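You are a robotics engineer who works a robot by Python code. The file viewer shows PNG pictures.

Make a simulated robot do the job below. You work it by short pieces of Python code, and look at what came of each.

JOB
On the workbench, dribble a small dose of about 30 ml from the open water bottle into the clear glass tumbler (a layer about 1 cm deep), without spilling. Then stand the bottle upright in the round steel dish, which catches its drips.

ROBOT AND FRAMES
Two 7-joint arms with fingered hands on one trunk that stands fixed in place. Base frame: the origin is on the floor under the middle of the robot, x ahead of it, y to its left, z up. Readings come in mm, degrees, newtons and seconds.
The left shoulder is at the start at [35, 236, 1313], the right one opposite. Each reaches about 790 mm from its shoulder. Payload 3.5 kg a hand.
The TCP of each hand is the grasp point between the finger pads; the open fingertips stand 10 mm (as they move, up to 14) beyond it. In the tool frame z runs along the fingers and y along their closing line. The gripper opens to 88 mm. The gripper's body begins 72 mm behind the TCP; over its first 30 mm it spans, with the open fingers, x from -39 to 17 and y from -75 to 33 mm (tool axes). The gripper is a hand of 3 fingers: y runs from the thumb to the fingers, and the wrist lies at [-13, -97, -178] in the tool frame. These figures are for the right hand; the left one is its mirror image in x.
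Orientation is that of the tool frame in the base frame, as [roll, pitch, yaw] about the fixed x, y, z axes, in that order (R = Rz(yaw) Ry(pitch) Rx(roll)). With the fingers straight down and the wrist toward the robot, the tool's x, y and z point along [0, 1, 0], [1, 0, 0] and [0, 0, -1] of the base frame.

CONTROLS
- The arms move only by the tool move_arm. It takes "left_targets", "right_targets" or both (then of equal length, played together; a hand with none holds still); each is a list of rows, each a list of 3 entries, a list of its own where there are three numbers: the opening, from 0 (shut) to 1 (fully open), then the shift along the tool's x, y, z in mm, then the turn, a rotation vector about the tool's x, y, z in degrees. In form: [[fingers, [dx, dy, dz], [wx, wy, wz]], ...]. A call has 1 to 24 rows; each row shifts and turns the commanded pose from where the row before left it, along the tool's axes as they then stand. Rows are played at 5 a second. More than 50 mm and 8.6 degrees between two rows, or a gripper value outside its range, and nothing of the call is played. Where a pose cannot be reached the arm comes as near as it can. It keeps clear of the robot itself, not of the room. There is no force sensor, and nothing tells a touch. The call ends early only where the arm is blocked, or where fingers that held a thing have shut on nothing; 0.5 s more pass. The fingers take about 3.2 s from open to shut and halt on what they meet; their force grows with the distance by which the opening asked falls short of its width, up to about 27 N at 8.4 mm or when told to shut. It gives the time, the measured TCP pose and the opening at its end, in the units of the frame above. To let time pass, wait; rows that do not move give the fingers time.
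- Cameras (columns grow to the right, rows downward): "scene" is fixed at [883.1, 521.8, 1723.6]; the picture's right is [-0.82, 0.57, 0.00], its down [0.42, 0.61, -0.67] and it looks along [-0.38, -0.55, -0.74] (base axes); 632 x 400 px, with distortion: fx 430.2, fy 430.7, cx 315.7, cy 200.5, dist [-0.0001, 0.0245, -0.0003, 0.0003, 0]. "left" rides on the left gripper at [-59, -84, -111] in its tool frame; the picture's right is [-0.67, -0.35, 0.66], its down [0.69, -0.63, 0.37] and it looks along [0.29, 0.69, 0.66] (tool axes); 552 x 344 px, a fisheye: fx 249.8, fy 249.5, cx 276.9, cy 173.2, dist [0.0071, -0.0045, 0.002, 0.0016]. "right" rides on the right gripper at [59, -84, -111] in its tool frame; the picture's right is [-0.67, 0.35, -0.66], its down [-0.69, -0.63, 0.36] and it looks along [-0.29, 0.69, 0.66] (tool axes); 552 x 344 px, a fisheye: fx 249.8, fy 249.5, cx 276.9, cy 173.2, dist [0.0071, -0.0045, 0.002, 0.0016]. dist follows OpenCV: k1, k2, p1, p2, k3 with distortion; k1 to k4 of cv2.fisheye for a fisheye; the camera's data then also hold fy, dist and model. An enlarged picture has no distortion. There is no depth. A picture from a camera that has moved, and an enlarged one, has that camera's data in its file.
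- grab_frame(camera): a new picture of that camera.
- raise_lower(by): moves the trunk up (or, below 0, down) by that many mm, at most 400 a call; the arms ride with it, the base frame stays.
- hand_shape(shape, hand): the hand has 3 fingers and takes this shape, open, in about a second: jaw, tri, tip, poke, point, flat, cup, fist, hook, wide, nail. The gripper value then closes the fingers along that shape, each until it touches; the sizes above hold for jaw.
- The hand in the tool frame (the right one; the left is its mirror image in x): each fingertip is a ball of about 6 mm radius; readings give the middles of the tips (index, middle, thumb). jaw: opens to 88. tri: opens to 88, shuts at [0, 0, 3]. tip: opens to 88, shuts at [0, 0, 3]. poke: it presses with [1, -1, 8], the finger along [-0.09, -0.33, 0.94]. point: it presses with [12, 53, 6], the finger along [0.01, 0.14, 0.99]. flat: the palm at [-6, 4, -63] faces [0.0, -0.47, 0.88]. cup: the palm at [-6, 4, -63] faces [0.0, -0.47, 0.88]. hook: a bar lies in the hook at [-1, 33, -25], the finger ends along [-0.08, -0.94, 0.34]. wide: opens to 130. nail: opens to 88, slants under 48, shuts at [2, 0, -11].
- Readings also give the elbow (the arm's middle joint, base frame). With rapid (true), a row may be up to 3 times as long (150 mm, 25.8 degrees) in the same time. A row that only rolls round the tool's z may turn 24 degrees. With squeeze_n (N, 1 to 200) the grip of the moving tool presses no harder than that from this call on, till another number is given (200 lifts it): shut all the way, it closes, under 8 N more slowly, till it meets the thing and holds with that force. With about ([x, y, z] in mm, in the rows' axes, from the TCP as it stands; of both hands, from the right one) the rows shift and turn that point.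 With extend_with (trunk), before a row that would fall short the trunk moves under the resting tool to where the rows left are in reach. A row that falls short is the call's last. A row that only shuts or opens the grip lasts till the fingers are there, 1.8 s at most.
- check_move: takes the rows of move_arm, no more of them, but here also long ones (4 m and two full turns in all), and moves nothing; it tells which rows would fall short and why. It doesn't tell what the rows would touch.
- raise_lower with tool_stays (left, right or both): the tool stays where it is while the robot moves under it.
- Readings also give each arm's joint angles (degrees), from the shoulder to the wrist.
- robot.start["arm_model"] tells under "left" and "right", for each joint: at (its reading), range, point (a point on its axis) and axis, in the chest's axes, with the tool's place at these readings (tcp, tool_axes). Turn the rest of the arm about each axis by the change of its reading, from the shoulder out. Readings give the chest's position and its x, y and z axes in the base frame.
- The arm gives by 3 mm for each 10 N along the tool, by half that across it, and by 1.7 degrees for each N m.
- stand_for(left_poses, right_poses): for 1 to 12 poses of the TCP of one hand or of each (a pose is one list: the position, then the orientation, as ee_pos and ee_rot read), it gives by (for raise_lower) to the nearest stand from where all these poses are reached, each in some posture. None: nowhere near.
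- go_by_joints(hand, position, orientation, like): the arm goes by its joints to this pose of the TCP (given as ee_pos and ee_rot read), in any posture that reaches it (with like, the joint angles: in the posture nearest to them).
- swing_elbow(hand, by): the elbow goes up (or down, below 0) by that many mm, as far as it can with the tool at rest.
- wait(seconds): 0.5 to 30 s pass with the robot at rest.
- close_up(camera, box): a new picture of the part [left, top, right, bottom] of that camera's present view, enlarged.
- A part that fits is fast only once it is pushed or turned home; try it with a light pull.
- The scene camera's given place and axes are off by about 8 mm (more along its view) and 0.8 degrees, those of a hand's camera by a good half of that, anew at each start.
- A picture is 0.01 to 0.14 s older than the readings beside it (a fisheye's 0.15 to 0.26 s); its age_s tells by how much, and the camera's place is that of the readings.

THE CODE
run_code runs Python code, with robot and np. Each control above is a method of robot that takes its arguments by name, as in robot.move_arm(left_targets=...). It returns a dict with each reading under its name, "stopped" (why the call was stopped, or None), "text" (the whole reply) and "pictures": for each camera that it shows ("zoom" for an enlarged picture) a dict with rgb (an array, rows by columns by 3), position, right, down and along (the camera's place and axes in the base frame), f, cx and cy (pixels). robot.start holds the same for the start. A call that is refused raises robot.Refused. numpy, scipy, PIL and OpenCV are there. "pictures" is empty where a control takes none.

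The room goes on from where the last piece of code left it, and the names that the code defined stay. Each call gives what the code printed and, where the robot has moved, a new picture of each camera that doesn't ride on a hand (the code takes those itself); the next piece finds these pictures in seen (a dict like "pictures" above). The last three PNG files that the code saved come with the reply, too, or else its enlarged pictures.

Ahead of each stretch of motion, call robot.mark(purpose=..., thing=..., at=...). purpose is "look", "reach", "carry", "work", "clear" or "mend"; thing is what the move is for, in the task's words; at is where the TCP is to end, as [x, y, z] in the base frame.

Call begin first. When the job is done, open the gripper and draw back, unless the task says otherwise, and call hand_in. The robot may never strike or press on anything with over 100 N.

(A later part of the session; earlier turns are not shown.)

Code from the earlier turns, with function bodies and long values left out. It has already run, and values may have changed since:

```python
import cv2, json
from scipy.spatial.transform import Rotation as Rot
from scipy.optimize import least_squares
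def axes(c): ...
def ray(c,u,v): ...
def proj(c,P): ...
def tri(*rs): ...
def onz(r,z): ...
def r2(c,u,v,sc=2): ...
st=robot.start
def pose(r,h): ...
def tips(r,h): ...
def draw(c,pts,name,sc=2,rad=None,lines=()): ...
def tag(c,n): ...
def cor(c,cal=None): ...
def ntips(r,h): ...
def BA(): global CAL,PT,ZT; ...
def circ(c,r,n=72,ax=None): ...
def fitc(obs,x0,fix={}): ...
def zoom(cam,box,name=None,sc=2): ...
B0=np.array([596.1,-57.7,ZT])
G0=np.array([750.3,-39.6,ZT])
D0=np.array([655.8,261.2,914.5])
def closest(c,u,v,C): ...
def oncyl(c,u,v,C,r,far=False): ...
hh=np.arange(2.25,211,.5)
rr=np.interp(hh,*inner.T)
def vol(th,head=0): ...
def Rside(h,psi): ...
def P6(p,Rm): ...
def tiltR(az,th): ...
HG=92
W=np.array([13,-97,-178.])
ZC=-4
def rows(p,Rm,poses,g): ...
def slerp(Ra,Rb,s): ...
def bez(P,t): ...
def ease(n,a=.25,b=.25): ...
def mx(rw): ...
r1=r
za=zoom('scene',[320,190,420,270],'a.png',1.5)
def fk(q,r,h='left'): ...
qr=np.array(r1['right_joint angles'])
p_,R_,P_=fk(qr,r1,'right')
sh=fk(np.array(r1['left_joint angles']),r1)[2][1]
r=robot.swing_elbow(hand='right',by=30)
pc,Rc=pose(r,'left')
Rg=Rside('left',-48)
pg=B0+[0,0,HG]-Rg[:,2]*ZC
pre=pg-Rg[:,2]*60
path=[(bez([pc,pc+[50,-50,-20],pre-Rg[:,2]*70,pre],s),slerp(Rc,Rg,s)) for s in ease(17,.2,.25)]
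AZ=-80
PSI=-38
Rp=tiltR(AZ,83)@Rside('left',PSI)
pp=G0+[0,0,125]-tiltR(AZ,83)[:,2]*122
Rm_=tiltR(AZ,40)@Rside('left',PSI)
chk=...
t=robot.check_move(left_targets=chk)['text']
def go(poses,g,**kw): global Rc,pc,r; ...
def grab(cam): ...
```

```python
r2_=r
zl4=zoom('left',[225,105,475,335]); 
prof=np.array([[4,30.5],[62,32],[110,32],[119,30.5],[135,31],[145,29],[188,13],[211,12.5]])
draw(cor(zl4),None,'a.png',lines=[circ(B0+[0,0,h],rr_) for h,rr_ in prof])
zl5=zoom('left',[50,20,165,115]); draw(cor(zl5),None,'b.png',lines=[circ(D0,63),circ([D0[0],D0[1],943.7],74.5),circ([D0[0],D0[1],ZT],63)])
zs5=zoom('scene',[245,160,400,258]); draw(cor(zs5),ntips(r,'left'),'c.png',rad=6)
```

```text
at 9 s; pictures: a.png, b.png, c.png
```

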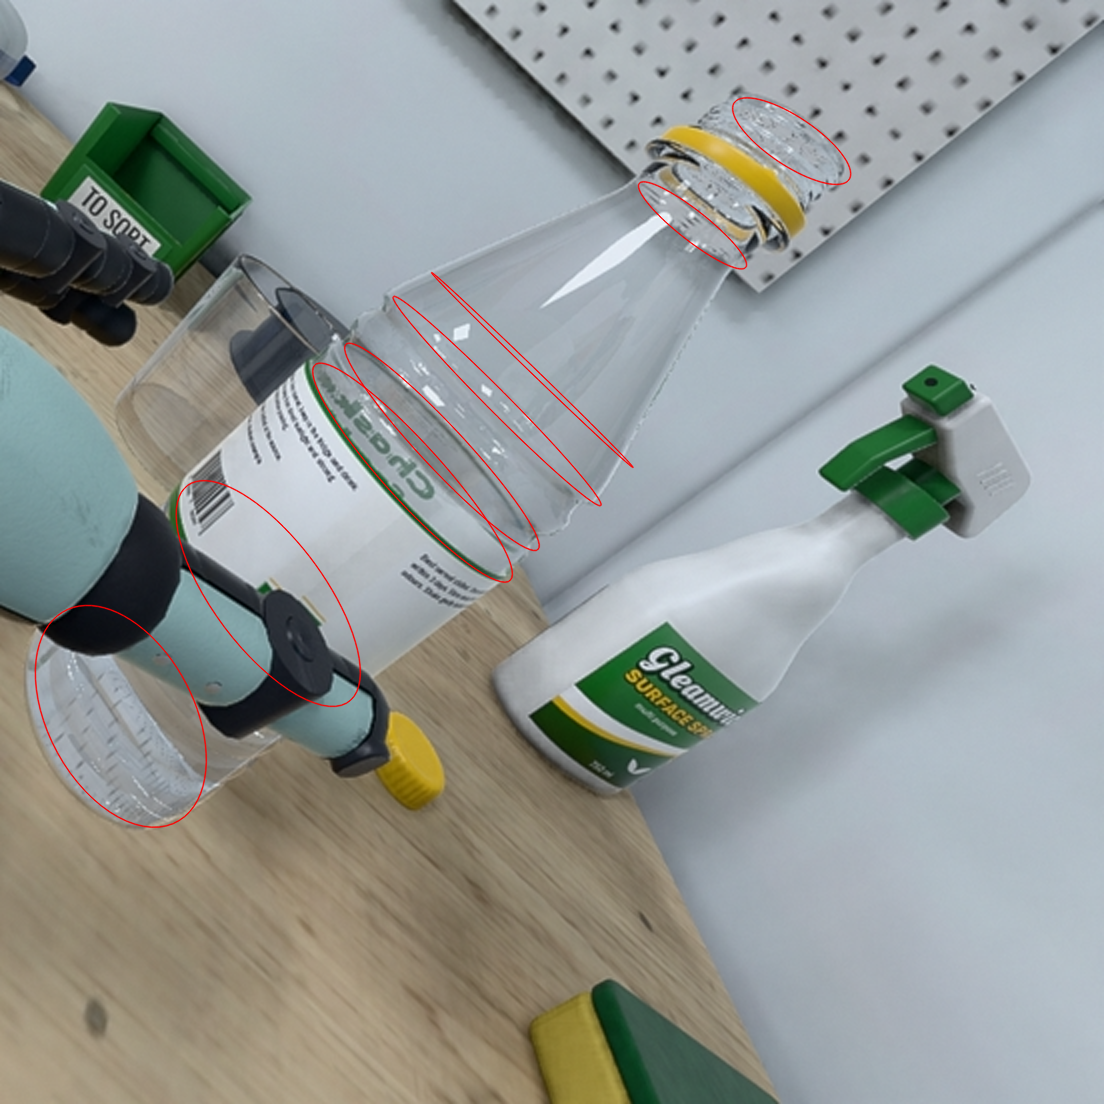

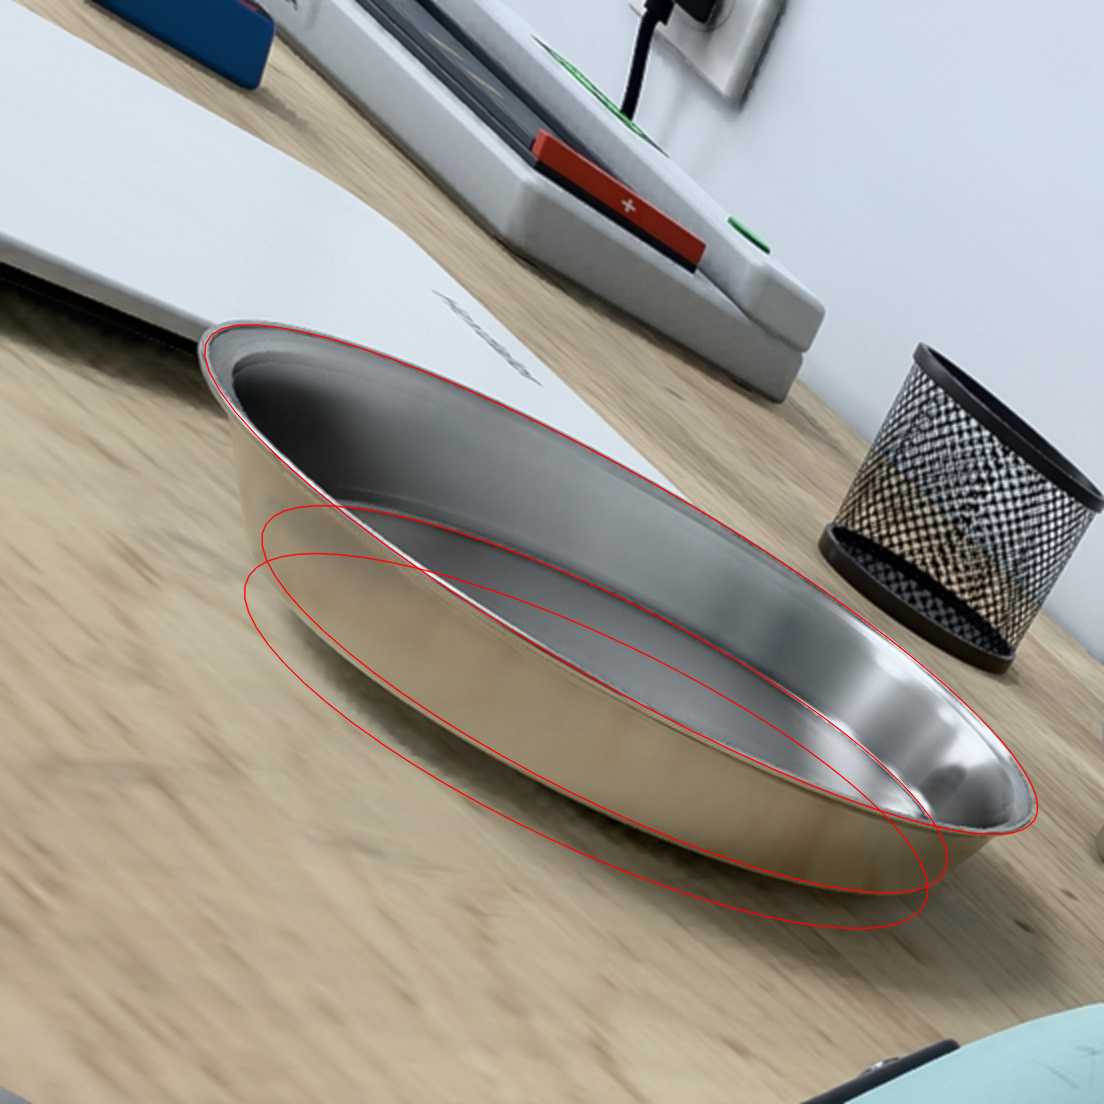

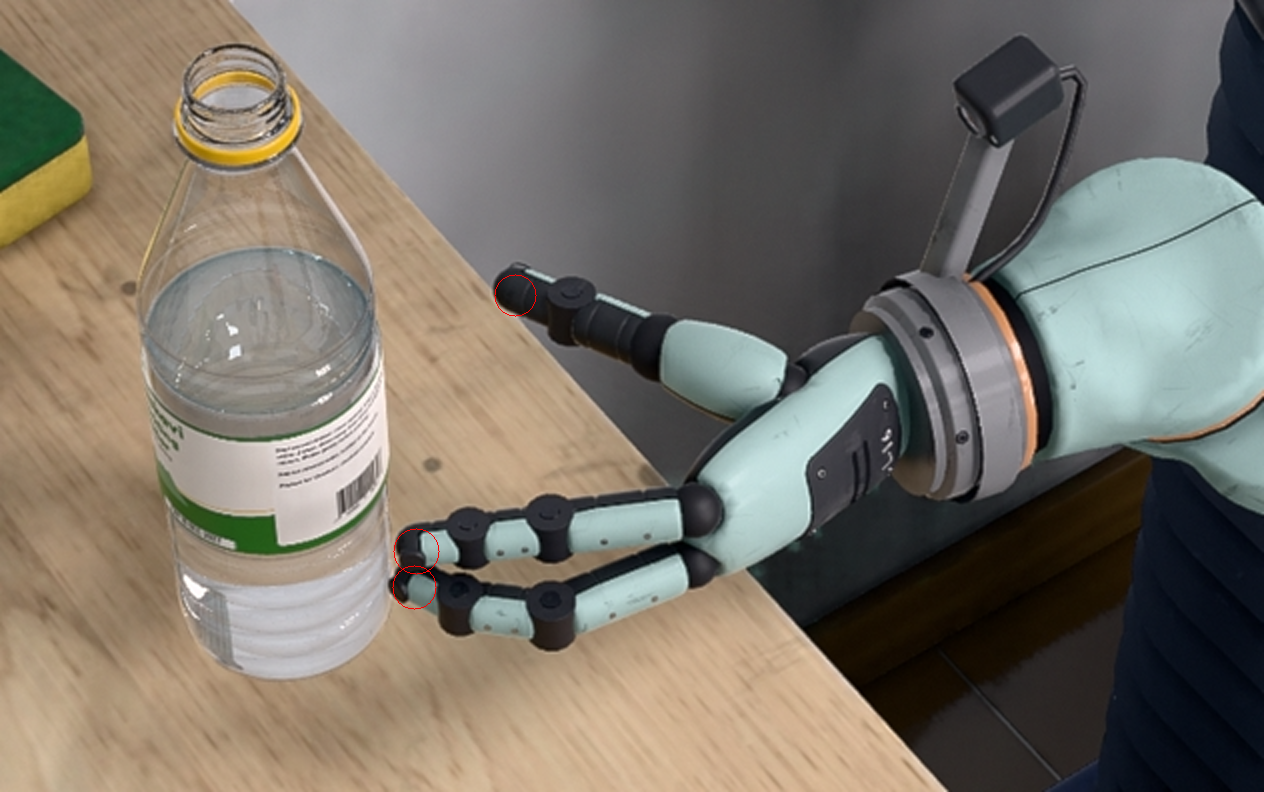

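```python
HG=81
B0=np.array([595.8,-57.2,ZT])
pg=B0+[0,0,HG]-Rg[:,2]*ZC
off=pose(r,'left')[0]-pc
p0=pc.copy(); tgt=pg-off*.7
robot.mark(purpose='reach',thing='open water bottle',at=[float(v) for v in pg])
go([(p0+(tgt-p0)*s,Rg) for s in ease(6,.3,.5)],1)
go([(pc,Rc)],0,squeeze_n=20)
print(r['left_fingertips'])
zs6=zoom('scene',[235,160,375,250],'a.png')
L3=grab('left'); draw(cor(L3),None,'b.png',lines=[circ(B0+[0,0,h],rr_) for h,rr_ in((4,30.5),(62,32),(110,32),(211,12.5))])
```

```text
t 10.1 stopped None pos [599.  -61.3 984.7] err [-0.97  0.05  2.03] [ 0.2   0.03 -0.1 ] open 87.8
  q [39.6, 5.1, -38.5, 92.7, -29.6, -54.9, 165.2] elbow [236.1, 225.4, 895.6] R elbow [191.9, -361.6, 1417.7] chest [14.8, -0.5, 1146.9]
t 12.0 stopped None pos [599.1 -61.4 984.8] err [-0.87 -0.05  2.13] [ 0.2   0.03 -0.1 ] open 53.1
  q [39.6, 5.1, -38.5, 92.8, -29.4, -55.0, 165.2] elbow [234.8, 220.5, 898.2] R elbow [191.9, -361.6, 1417.7] chest [14.9, -0.6, 1146.9]
[[-5.3, 34.6, 3.6], [9.6, 35.2, 2.8], [-0.1, -31.8, 2.8]]
at 12 s; pictures: scene, a.png, b.png
```

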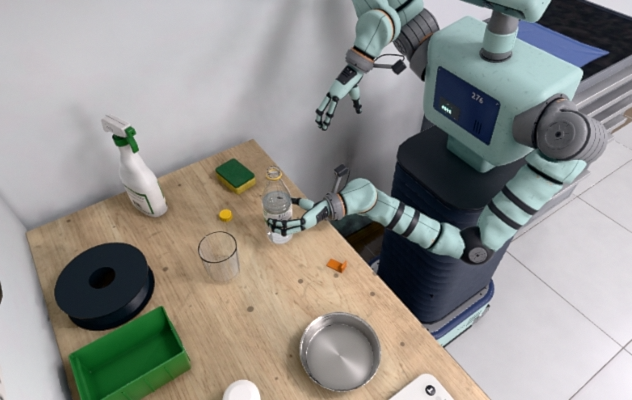

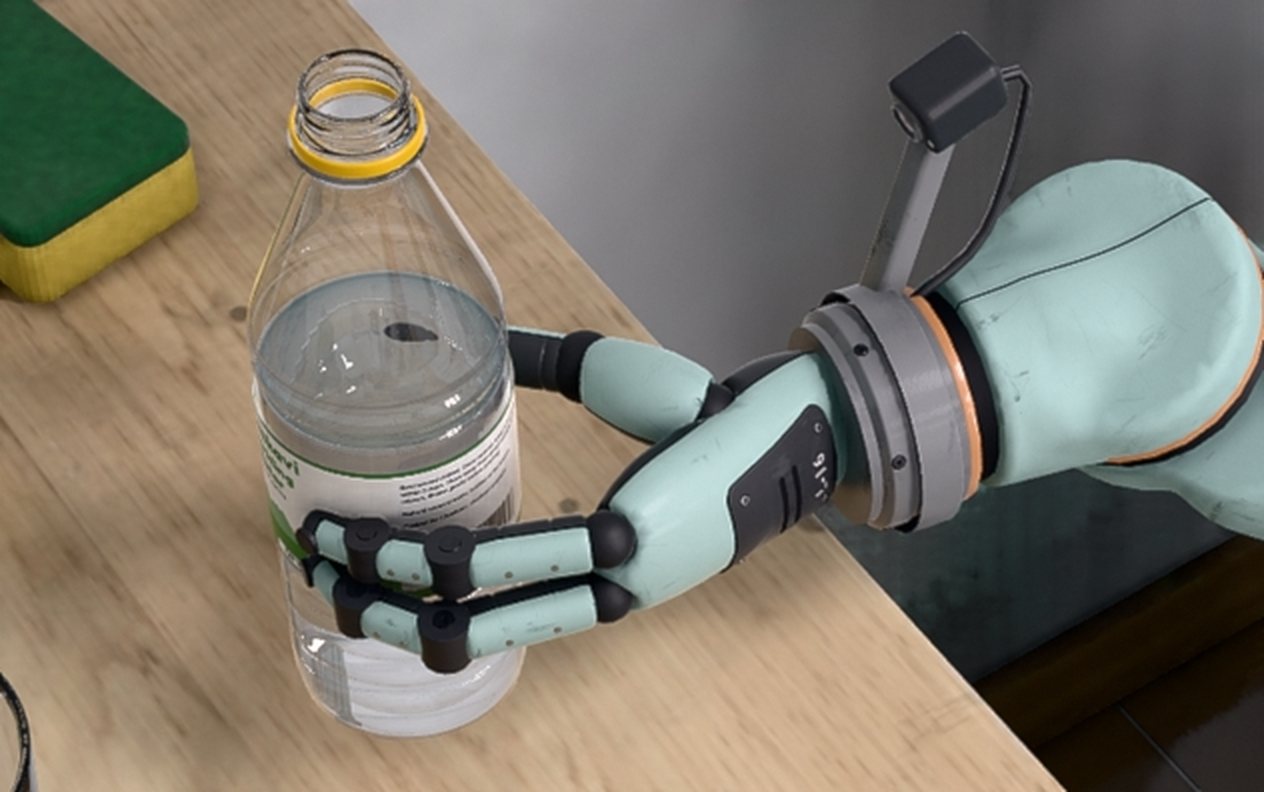

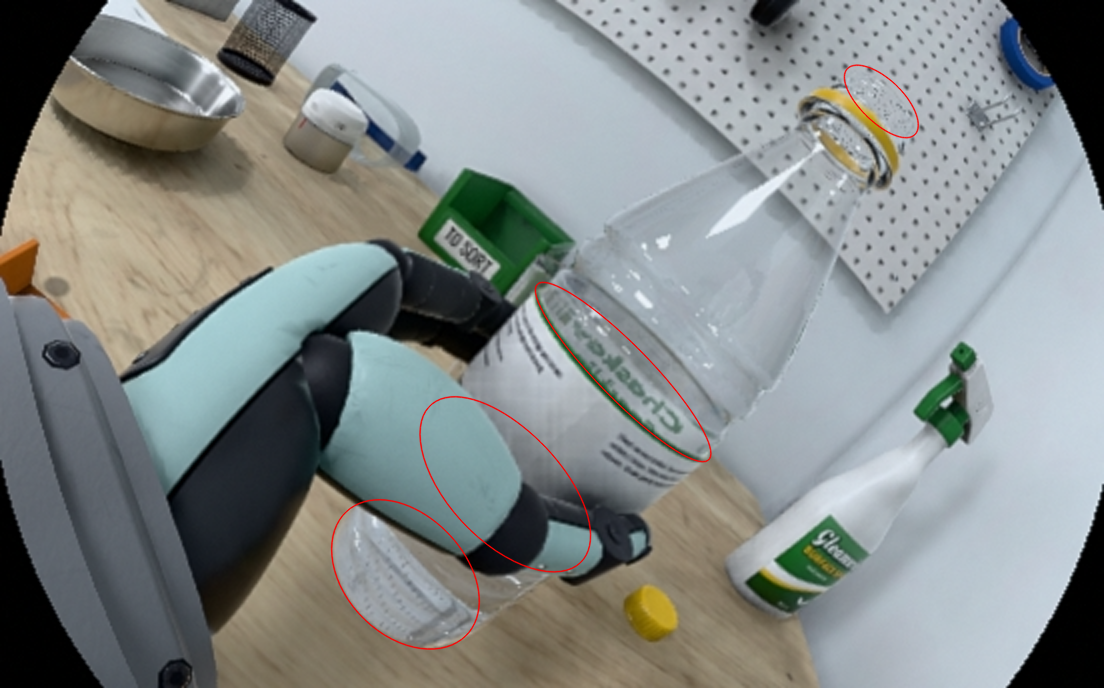

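```python
rg=r; pgm,Rgm=pose(r,'left')
bT=Rgm.T@(B0-pgm); aT=Rgm.T@[0,0,1.]; print(bT,aT)
def ring(c):
    hsv=cv2.cvtColor(np.ascontiguousarray(c['rgb']),cv2.COLOR_RGB2HSV)
    m=(hsv[...,0]>17)&(hsv[...,0]<32)&(hsv[...,1]>160)&(hsv[...,2]>80)
    n,lab,stt,cen=cv2.connectedComponentsWithStats(m.astype(np.uint8)); i=1+np.argmax(stt[1:,4]); return cen[i],stt[i]
NB=[385,20,475,110]
n0=zoom('left',NB,'a.png',1.5); print(ring(n0),n0['f'])
robot.mark(purpose='carry',thing='open water bottle to the clear glass tumbler',at=[726.,95.,1012.])
p0=pc.copy()
go([(p0+np.array([3,6,28])*s,Rg) for s in ease(5,.5,.4)],0)
n1=zoom('left',NB,'b.png',1.5); print(ring(n1),r['left_fingertips'])
zs7=zoom('scene',[235,155,375,245],'c.png')
```

```text
[82.15  0.19 -5.09] [-1.  0. -0.]
(array([246.65, 324.3 ]), array([ 181,  270,  113,  134, 4798], dtype=int32)) 735.4
t 13.4 stopped None pos [ 602.6  -55.6 1011.8] err [-0.37 -0.25  1.13] [ 0.29  0.09 -0.1 ] open 51.5
  q [41.1, 5.4, -36.2, 96.2, -23.6, -57.4, 160.1] elbow [239.8, 224.1, 902.3] R elbow [191.9, -361.6, 1417.7] chest [16.0, -0.5, 1148.2]
(array([237.4 , 313.02]), array([ 166,  257,  123,  136, 5334], dtype=int32)) [[-4.0, 34.2, 3.3], [9.9, 34.7, 2.5], [0.8, -32.5, 2.6]]
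at 13 s; pictures: scene, a.png, b.png, c.png
```

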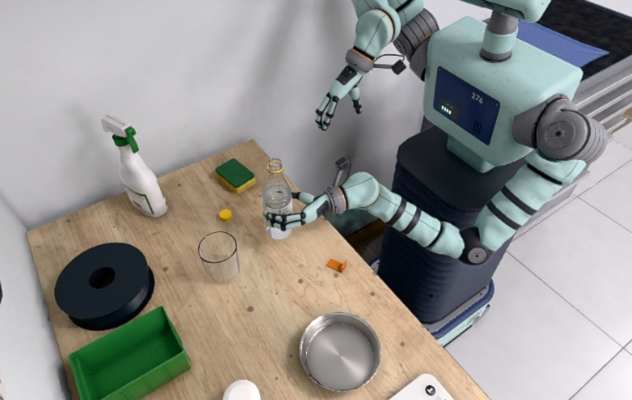

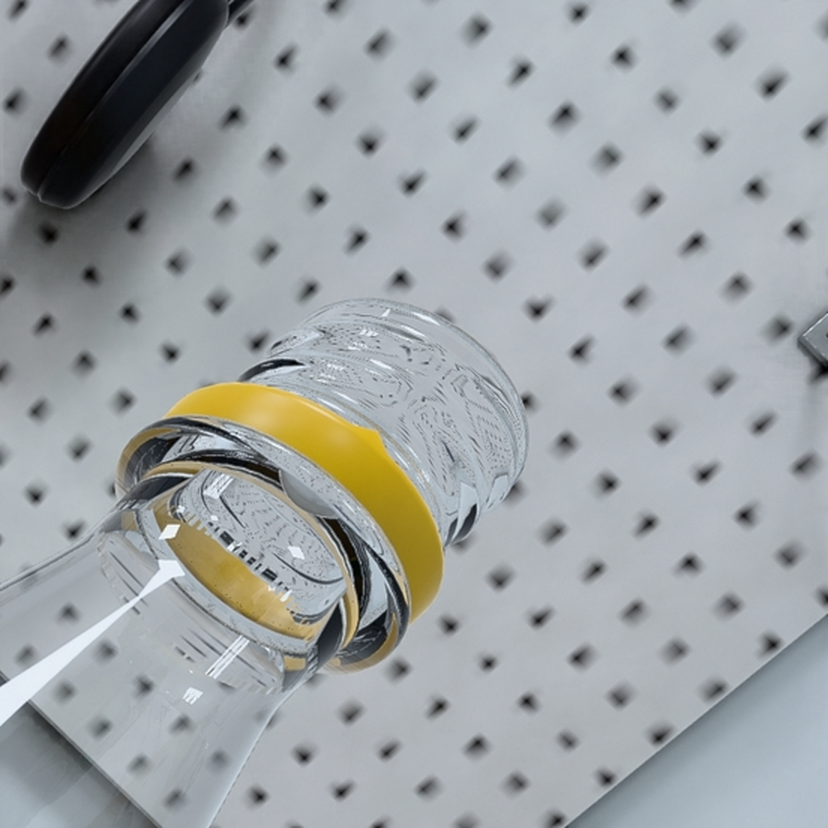

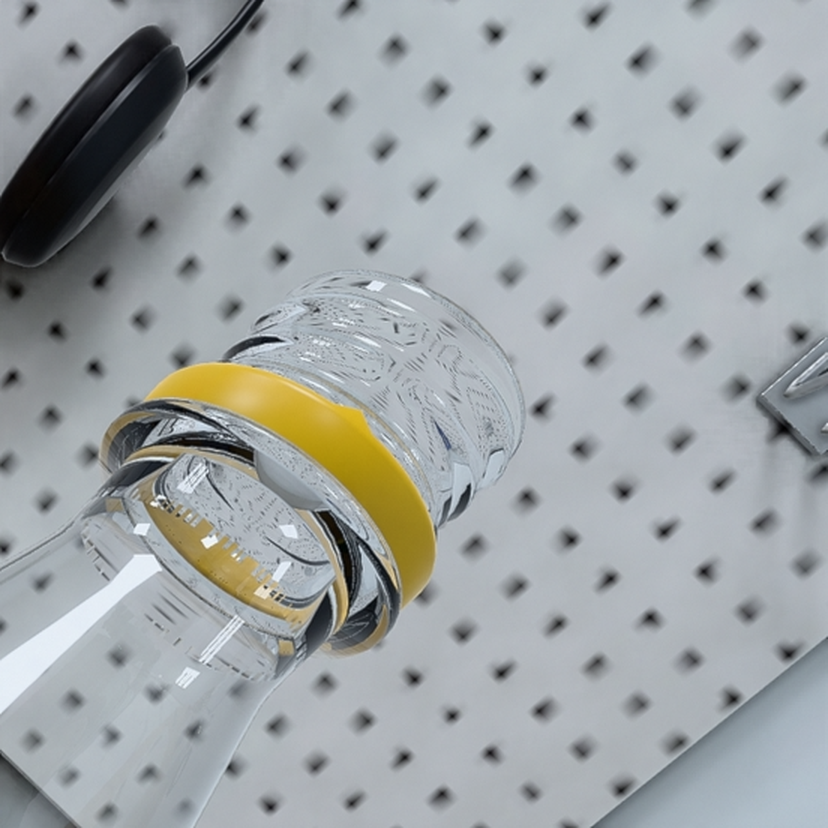

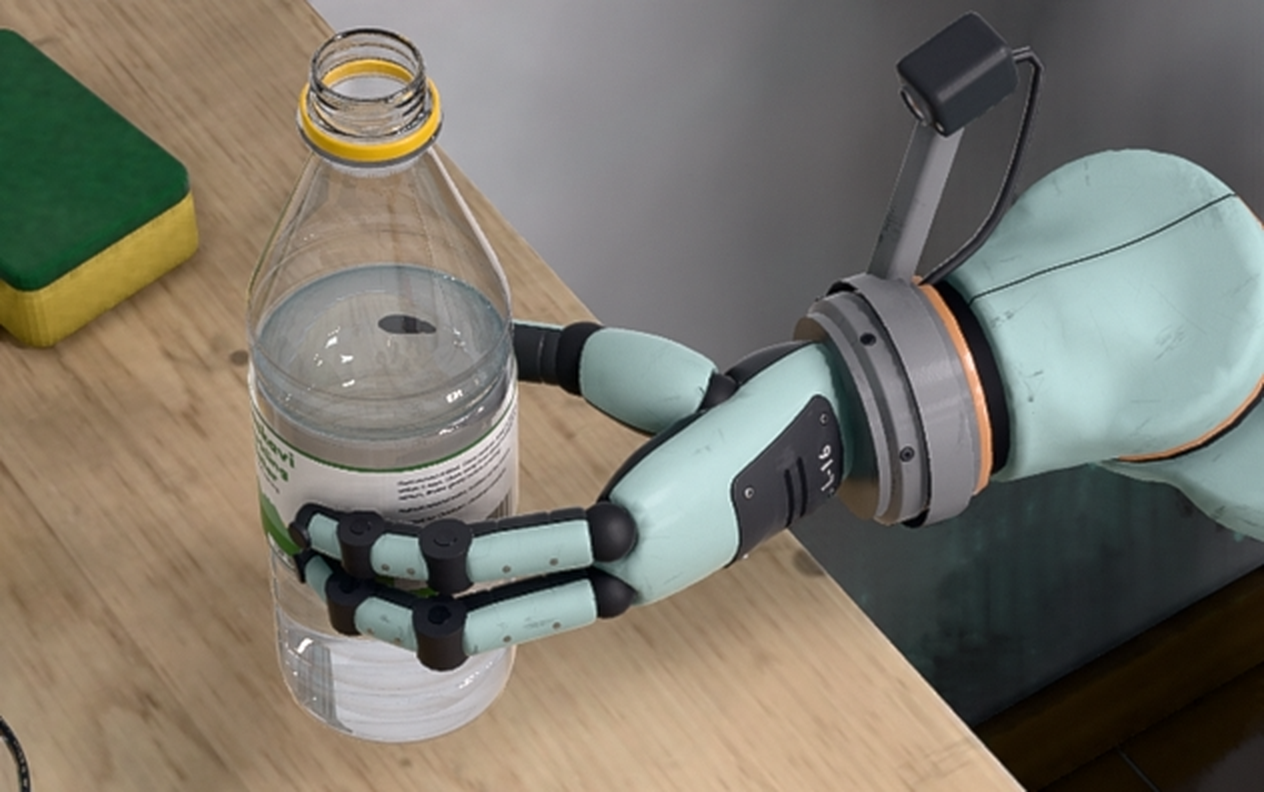

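```python
from scipy.ndimage import map_coordinates, gaussian_filter
def intool(c,rd):
    c=cor(c); p,Rm=pose(rd,'left'); d=dict(c); d['position']=Rm.T@(c['position']-p)
    for k in('right','down','along'): d[k]=Rm.T@c[k]
    return d
def yel(c,s):
    a=c['rgb'].astype(float); return gaussian_filter(np.clip(((a[...,0]-a[...,2])/(a[...,0]+10)-.25)/.4,0,1),s)
def grn(c,s):
    a=c['rgb'].astype(float); return gaussian_filter(np.clip(((a[...,1]-(a[...,0]+a[...,2])/2)/(a[...,1]+10)-.05)/.3,0,1),s)
n0t=intool(n0,rg); L3t=intool(L3,rg)
def cylpts(rad,hs,span,n=60):
    e1=n0t['position']-bT; e1-=aT*(e1@aT); e1/=np.linalg.norm(e1); e2=np.cross(aT,e1)
    t=np.radians(np.linspace(-span,span,n)); return np.array([bT+aT*h+rad*(np.cos(a)*e1+np.sin(a)*e2) for h in hs for a in t])
PR=cylpts(15.5,np.arange(191,207,.5),85); PLb=cylpts(32,np.arange(104,112.1,.5),75,90)
def samp(im,c,P):
    q=proj(c,P); return map_coordinates(im,[q[:,1],q[:,0]],order=1,mode='nearest')
XH=np.zeros(6)
def inhand(n,Lf,show=None):
    global XH
    x=XH.copy()
    for s in(10,5,2):
        a0=samp(yel(n0,s),n0t,PR); b0=samp(grn(L3,s/3),L3t,PLb); A=yel(n,s);Bm=grn(Lf,s/3)
        def f(x):
            Rm=Rot.from_rotvec(np.radians(x[3:])).as_matrix()
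            return np.r_[samp(A,n0t,PR@Rm.T+x[:3])-a0,2*(samp(Bm,L3t,PLb@Rm.T+x[:3])-b0),x[3]*.3]
        sol=least_squares(f,x,diff_step=None,x_scale=1.0,method='trf',jac=lambda x:np.array([(f(x+.05*e)-f(x-.05*e))/.1 for e in np.eye(6)]).T); x=sol.x
    XH=x; Rm=Rot.from_rotvec(np.radians(x[3:])).as_matrix(); b=Rm@bT+x[:3]; a=Rm@aT
    print('in-hand',x,'cost',round(sol.cost,2),'base',b,'mouth',b+211*a)
    if show:
        c=dict(L3t);c['rgb']=Lf['rgb']; draw(c,None,show,lines=[circ(b+a*h,rr_,ax=a) for h,rr_ in((4,30.5),(110,32),(211,12.5))])
    return b,a
L4=grab('left'); bH,aH=inhand(n1,L4,'a.png')
def bottle(rd):
    p,Rm=pose(rd,'left'); return p+Rm@bH,Rm@aH
def bl(rd):
    b,a=bottle(rd); return [circ(b+a*h,rr_,ax=a) for h,rr_ in((4,30.5),(110,32),(211,12.5))]
draw(cor(zs7),None,'b.png',lines=bl(r)); print(bottle(r))
```

```text
in-hand [ 1.01 -0.28  1.31 -0.95 -3.17  0.38] cost 22.64 base [83.31  0.41  0.75] mouth [-127.34   -0.67  -11.5 ]
(array([603.27, -55.47, 928.49]), array([-0.04,  0.03,  1.  ]))
at 13 s; pictures: a.png, b.png
```

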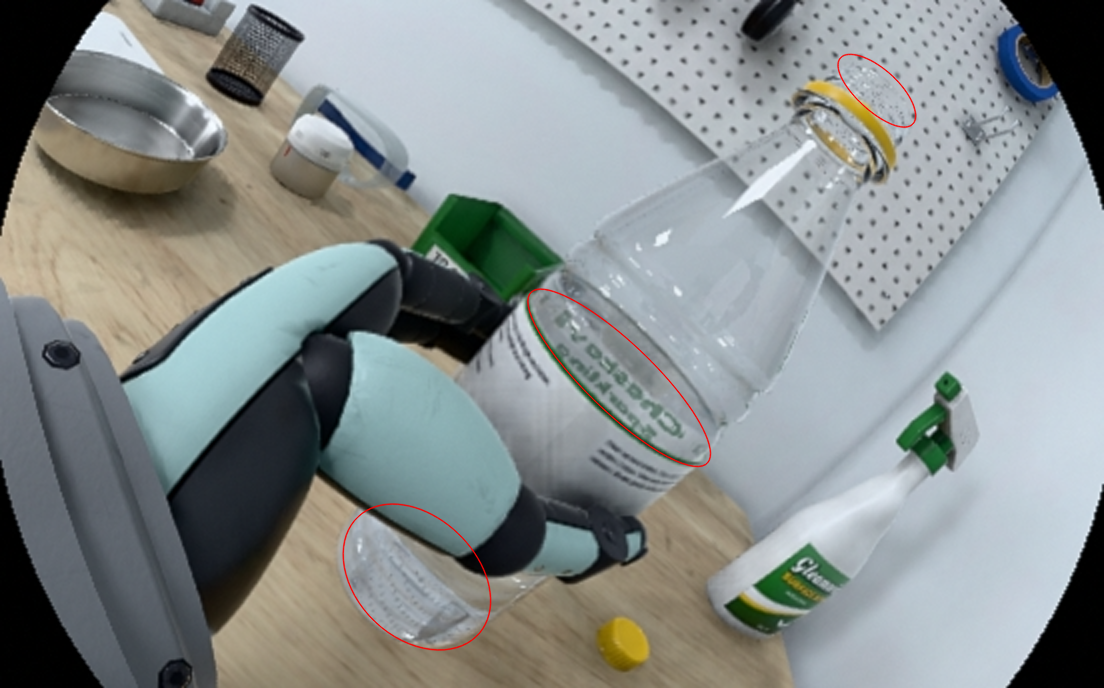

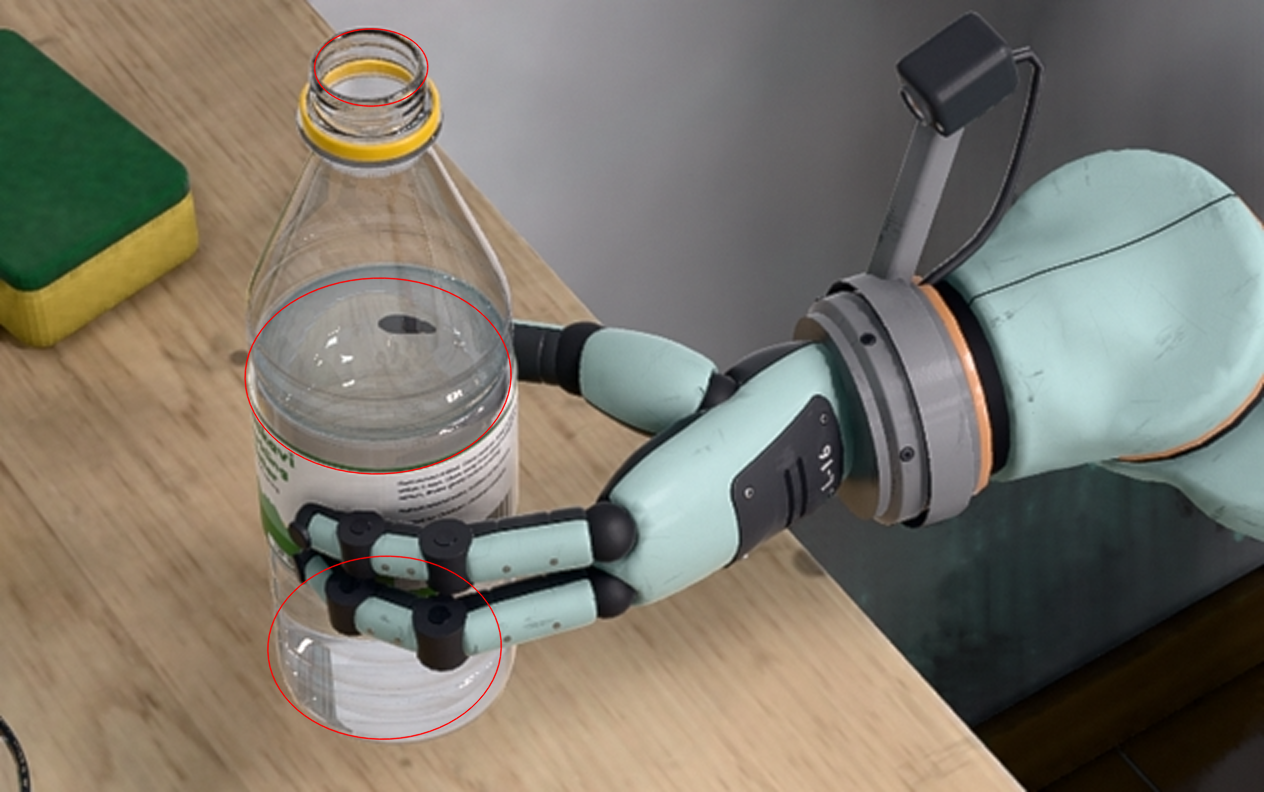

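```python
PLb=cylpts(32,np.arange(103,110.6,.5),75,90)
def inhand(n,Lf,show=None,pw=4):
    global XH
    x=XH.copy()
    for s in(14,6,2):
        a0=samp(yel(n0,s),n0t,PR); b0=samp(grn(L3,s/3),L3t,PLb); A=yel(n,s);Bm=grn(Lf,s/3)
        def f(x):
            Rm=Rot.from_rotvec(np.radians(x[3:])).as_matrix()
            return np.r_[samp(A,n0t,PR@Rm.T+x[:3])-a0,1*(samp(Bm,L3t,PLb@Rm.T+x[:3])-b0),x[3]*1,x[1]*pw,x[2]*pw]
        sol=least_squares(f,x,jac=lambda x:np.array([(f(x+.05*e)-f(x-.05*e))/.1 for e in np.eye(6)]).T); x=sol.x
    XH=x; Rm=Rot.from_rotvec(np.radians(x[3:])).as_matrix(); b=Rm@bT+x[:3]; a=Rm@aT
    print('in-hand',x,'cost',round(sol.cost,2),'base',b,'mouth',b+211*a)
    if show:
        c=dict(L3t);c['rgb']=Lf['rgb']; draw(c,None,show,lines=[circ(b+a*h,rr_,ax=a) for h,rr_ in((4,30.5),(110,32),(211,12.5))])
    return b,a
bH,aH=inhand(n1,L4)
def align(a,b):
    v=np.cross(a,b); n=np.linalg.norm(v); return Rot.from_rotvec(v/max(n,1e-12)*np.arctan2(n,a@b)).as_matrix()
def Rb(psi,th): return tiltR(AZ,th)@Rside('left',psi)@align(aH,np.array([-1.,0,0]))
AZ=-80;PSI=-33
uz=np.array([np.cos(np.radians(AZ)),np.sin(np.radians(AZ)),0])
outer=np.array([[0,29],[4,31],[10,32],[135,32],[145,29.5],[188,13.5],[194,17],[202,17],[203,14],[211,13]])
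def clear(p,Rm):
    b=p+Rm@bH;a=Rm@aH
    P=np.vstack([circ(b+a*h,np.interp(h,*outer.T),36,a) for h in np.r_[np.arange(0,211,3),211]])
    def dc(P,C,rad,top): return np.hypot(np.maximum(np.linalg.norm(P[:,:2]-C[:2],axis=1)-rad,0),np.maximum(P[:,2]-top,0)).min()
    T=p+np.array([[-5,42,6],[10,42,6],[0,-40,5],[0,-45,-40]])@Rm.T
    return np.array([np.degrees(np.arccos(a[2])),P[:,2].min()-ZT,dc(P,G0,40,994.5),dc(P,D0,76,945),dc(T,G0,40,994.5)-6,*(b+211*a),(p+Rm@W)[2]])
def mouthpose(th,back,zm):
    Rm=Rb(PSI,th); M=np.array([G0[0],G0[1],zm])-uz*back; return M-Rm@(bH+211*aH),Rm
pE,RE=mouthpose(68,12,1056); print(pE,clear(pE,RE)); 
for th,zm in((74,1042),(78,1033),(80,1030),(82,1028)): print(clear(*mouthpose(th,10,zm)))
N=24; s1=ease(N,.2,.55); 
t=(np.arange(N)+.5)/N; v=np.clip(np.minimum((t-.15)/.25,(1-t)/.4),0,1); s2=np.cumsum(v)/v.sum()
p0,R0_=pc.copy(),Rc.copy(); path=[]
for a,b in zip(s1,s2):
    Rm=tiltR(AZ,68*b)@slerp(R0_,Rb(PSI,0),a)
    path.append((bez([p0,p0+[25,60,20],pE+[-65,-15,12],pE],a),Rm))
print(np.array([clear(*q) for q in path])); rw=rows(pc,Rc,path,0); print(mx(rw)); print(robot.check_move(left_targets=rw)['text'])
```

```text
in-hand [ 1.15 -0.09  0.1  -0.54 -2.43  0.54] cost 5.34 base [83.44  0.84 -1.52] mouth [-127.34   -0.78  -11.05]
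[ 731.57   88.09 1004.68] [  68.     47.16   21.97   40.13   72.38  748.22  -27.78 1056.   1050.09]
[  74.     52.72   15.9    36.71   78.25  748.56  -29.75 1042.   1050.74]
[  78.     57.11   11.93   34.9    82.82  748.56  -29.75 1033.   1051.47]
[  80.     60.93   10.85   35.46   84.89  748.56  -29.75 1030.   1053.3 ]
[  82.     65.76   10.66   37.49   86.82  748.56  -29.75 1028.   1056.1 ]
[[   2.61   23.66   76.21  209.64   66.31  595.54  -46.45 1138.43  998.14]
 [   2.55   24.86   74.47  205.68   65.38  597.2   -42.79 1139.61  999.51]
 [   2.46   26.68   71.67  199.04   64.13  600.04  -36.65 1141.4  1001.6 ]
 [   2.34   28.85   67.86  189.67   62.98  604.19  -28.   1143.52 1004.14]
 [   1.67   31.3    64.12  176.58   62.69  610.17  -18.63 1145.72 1008.07]
 [   1.74   32.91   61.27  161.64   63.81  617.28  -10.54 1147.36 1012.76]
 [   4.02   32.97   59.76  145.78   66.34  625.19   -4.6  1148.14 1017.94]
 [   7.54   32.19   58.8   129.29   70.11  633.92   -0.89 1147.83 1023.51]
 [  12.04   31.05   58.59  112.25   74.85  643.48    0.54 1146.13 1029.34]
 [  17.45   29.96   58.91   95.03   80.26  653.87   -0.3  1142.61 1035.3 ]
 [  22.96   29.23   58.79   79.11   77.15  664.77   -1.62 1137.5  1040.19]
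 [  28.47   29.03   57.67   65.54   73.42  675.65   -3.71 1131.01 1044.05]
 [  33.97   29.49   55.45   55.36   70.95  686.19   -6.62 1123.35 1047.09]
 [  39.46   30.68   51.77   48.88   69.63  696.25  -10.15 1114.68 1049.44]
 [  44.89   32.61   46.91   46.34   69.19  705.72  -14.03 1105.24 1051.18]
 [  49.74   34.85   41.73   45.87   69.22  714.36  -17.31 1096.01 1052.07]
 [  54.02   37.22   37.36   44.79   69.57  722.1   -20.05 1087.31 1052.34]
 [  57.73   39.56   33.48   43.32   70.09  728.91  -22.29 1079.4  1052.19]
 [  60.87   41.76   30.02   41.99   70.66  734.74  -24.08 1072.47 1051.8 ]
 [  63.44   43.69   27.25   41.04   71.22  739.55  -25.47 1066.64 1051.32]
 [  65.43   45.16   25.06   40.49   71.7   743.33  -26.51 1062.03 1050.83]
 [  66.86   46.26   23.32   40.2    72.07  746.04  -27.22 1058.69 1050.44]
 [  67.71   46.93   22.3    40.13   72.3   747.67  -27.64 1056.67 1050.18]
 [  68.     47.16   21.97   40.13   72.38  748.22  -27.78 1056.   1050.09]]
([1.4, 4.3, 7.1, 10.0, 12.9, 13.7, 13.7, 13.7, 13.7, 13.6, 13.5, 12.6, 11.5, 10.5, 9.4, 8.4, 7.5, 6.5, 5.5, 4.5, 3.6, 2.6, 1.5, 0.5], [0.1, 0.3, 0.5, 0.7, 1.3, 2.1, 2.9, 3.8, 4.6, 5.5, 5.6, 5.6, 5.6, 5.5, 5.5, 4.9, 4.3, 3.7, 3.2, 2.6, 2.0, 1.4, 0.9, 0.3])
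every row is in reach
left fingertips at the last pose, as now bent (base frame): [[754.0, 98.0, 1029.0], [752.0, 111.0, 1025.0], [712.0, 76.0, 983.0]]
at 13 s; pictures: scene
```

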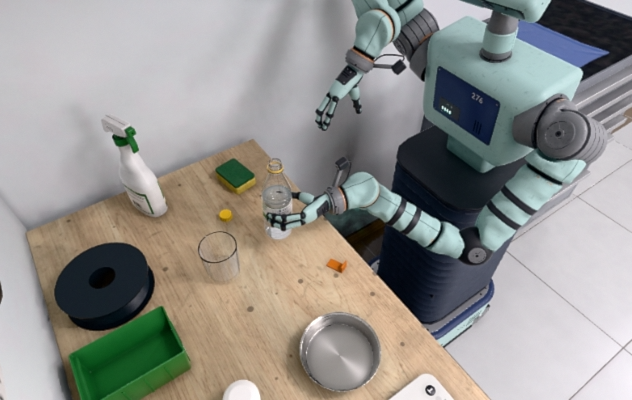

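```python
robot.mark(purpose='carry',thing='open water bottle to the clear glass tumbler',at=[float(v) for v in pE])
go(path,0)
n2=zoom('left',NB); L5=grab('left'); bH,aH=inhand(n2,L5,'a.png'); print(clear(*pose(r,'left')))
SB=[175,205,335,315]
zs8=zoom('scene',SB); draw(cor(zs8),None,'b.png',lines=bl(r))
R2=grab('right'); print(proj(cor(R2),[G0,G0+[0,0,140],bottle(r)[0]]))
zr4=zoom('right',[180,0,310,115]); draw(cor(zr4),None,'c.png',lines=bl(r)+[circ(G0+[0,0,90.3],38.6)])
```

```text
t 18.4 stopped None pos [ 730.8   88.8 1006.4] err [-0.77  0.71  1.72] [0.13 0.08 0.24] open 50.3
  q [64.2, 23.4, -43.4, 77.0, -0.8, -75.3, 114.6] elbow [333.6, 283.2, 1007.8] R elbow [187.8, -366.7, 1418.5] chest [16.2, 0.2, 1148.0]
in-hand [ 0.57  0.35 -0.17  0.31 -5.4  -0.12] cost 16.82 base [82.83  0.38  2.49] mouth [-127.17    1.28  -17.98]
[  65.61   46.96   26.56   40.44   73.27  744.01  -25.6  1063.28 1052.04]
[[247.62  93.11]
 [291.48  52.52]
 [191.11   8.34]]
at 18 s; pictures: scene, a.png, b.png, c.png
```

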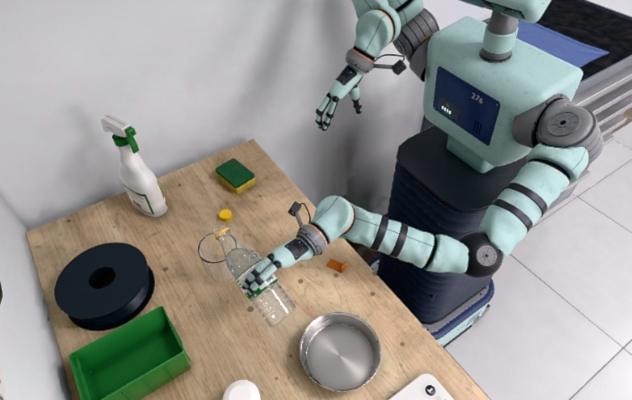

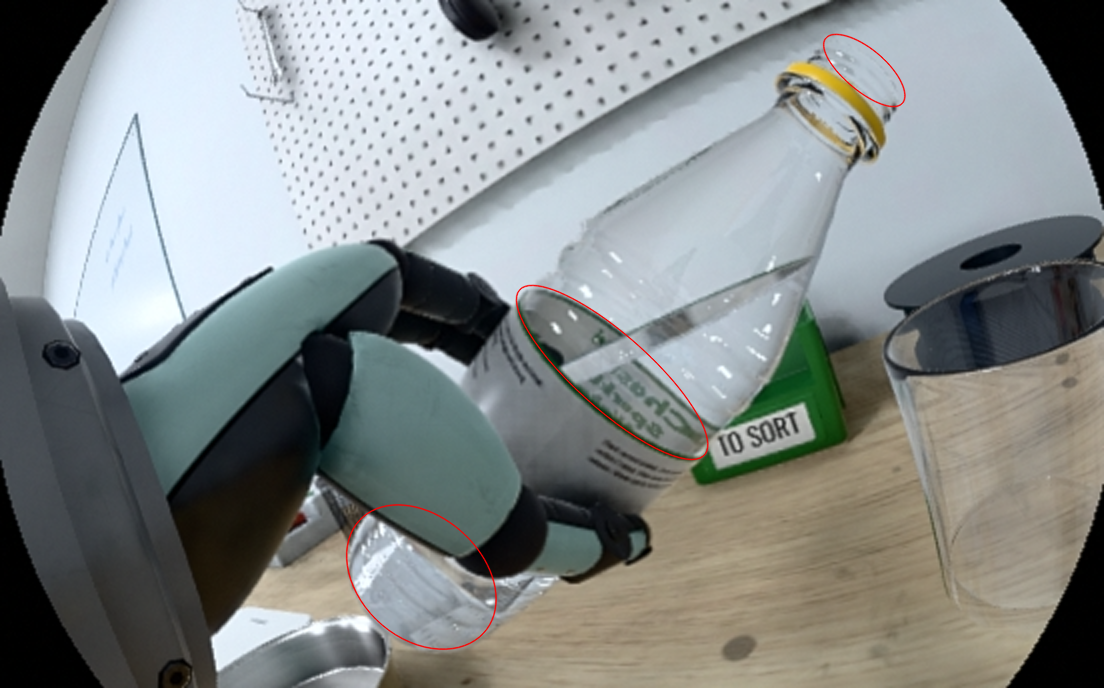

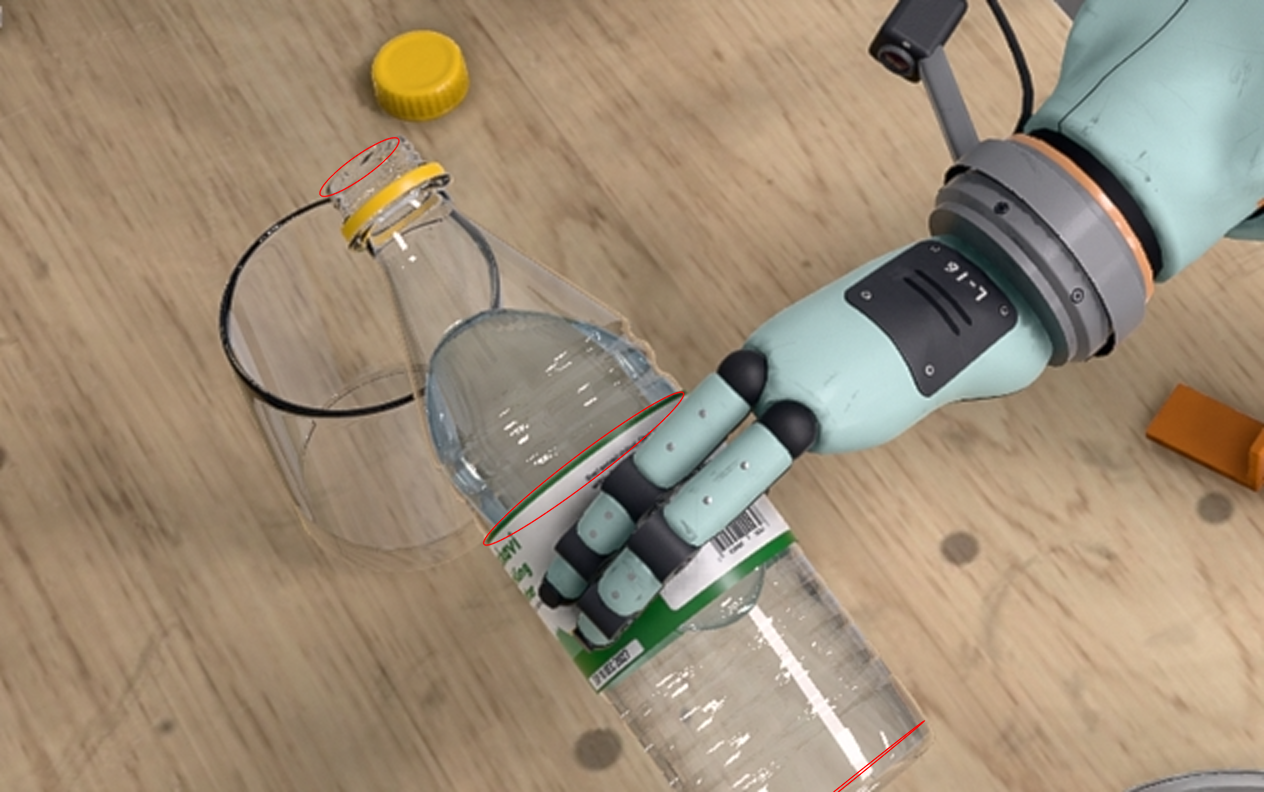

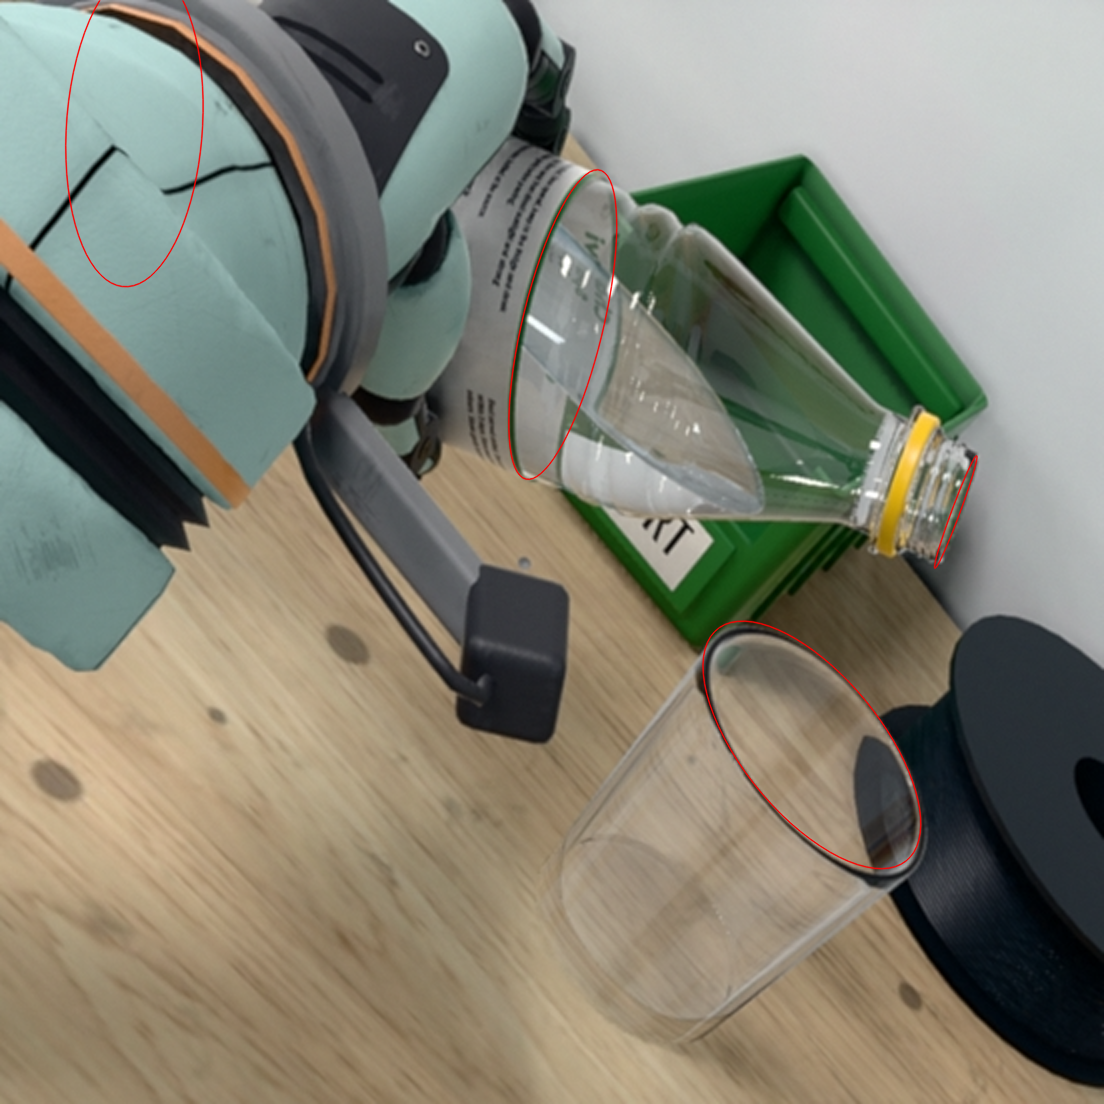

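```python
from scipy.optimize import brentq
def volL(th,lev):
    t=np.radians(th); s=np.clip((lev-hh*np.cos(t))/np.sin(t)/rr,-1,1)
    return (rr**2*(np.arcsin(s)+s*np.sqrt(1-s*s)+np.pi/2)).sum()*.5/1000
def wline(rd,V):
    b,a=bottle(rd); th=np.degrees(np.arccos(a[2])); t=np.radians(th)
    lev=brentq(lambda l:volL(th,l)-V,-40,220)
    e=np.array([0,0,1.])-a*a[2]; e/=np.linalg.norm(e); w=np.cross(a,e)
    s=(lev-hh*np.cos(t))/np.sin(t); m=np.abs(s)<rr
    c=b+np.outer(hh[m],a)+np.outer(s[m],e); d=np.outer(np.sqrt(rr[m]**2-s[m]**2),w)
    print('tilt',round(th,2),'V',V,'level z',round(b[2]+lev,1),'head',round(lev-(211*np.cos(t)-11*np.sin(t)),1),'h range',hh[m][[0,-1]])
    return np.vstack([c+d,(c-d)[::-1],(c+d)[:1]])
r3=r
zs9=zoom('scene',[190,215,310,335]); draw(cor(zs9),None,'a.png',lines=[wline(r,350)])
draw(cor(zr4),None,'b.png',lines=[wline(r,350)])
print(tri(r2(cor(zr4),763,503),r2(cor(zs8),462,326),r2(cor(L5),812,258)))
LT=[435,120,550,320]
t0=zoom('left',LT,'c.png')
RT=[222,58,288,118]
t0r=zoom('right',RT); t0s=zoom('scene',[185,225,255,288])
```

```text
tilt 65.61 V 350 level z 1027.0 head -26.3 h range [ 54.75 166.75]
tilt 65.61 V 350 level z 1027.0 head -26.3 h range [ 54.75 166.75]
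(array([ 738.42,   10.04, 1028.16]), [2.2, 1.2, 1.1])
at 18 s; pictures: a.png, b.png, c.png
```

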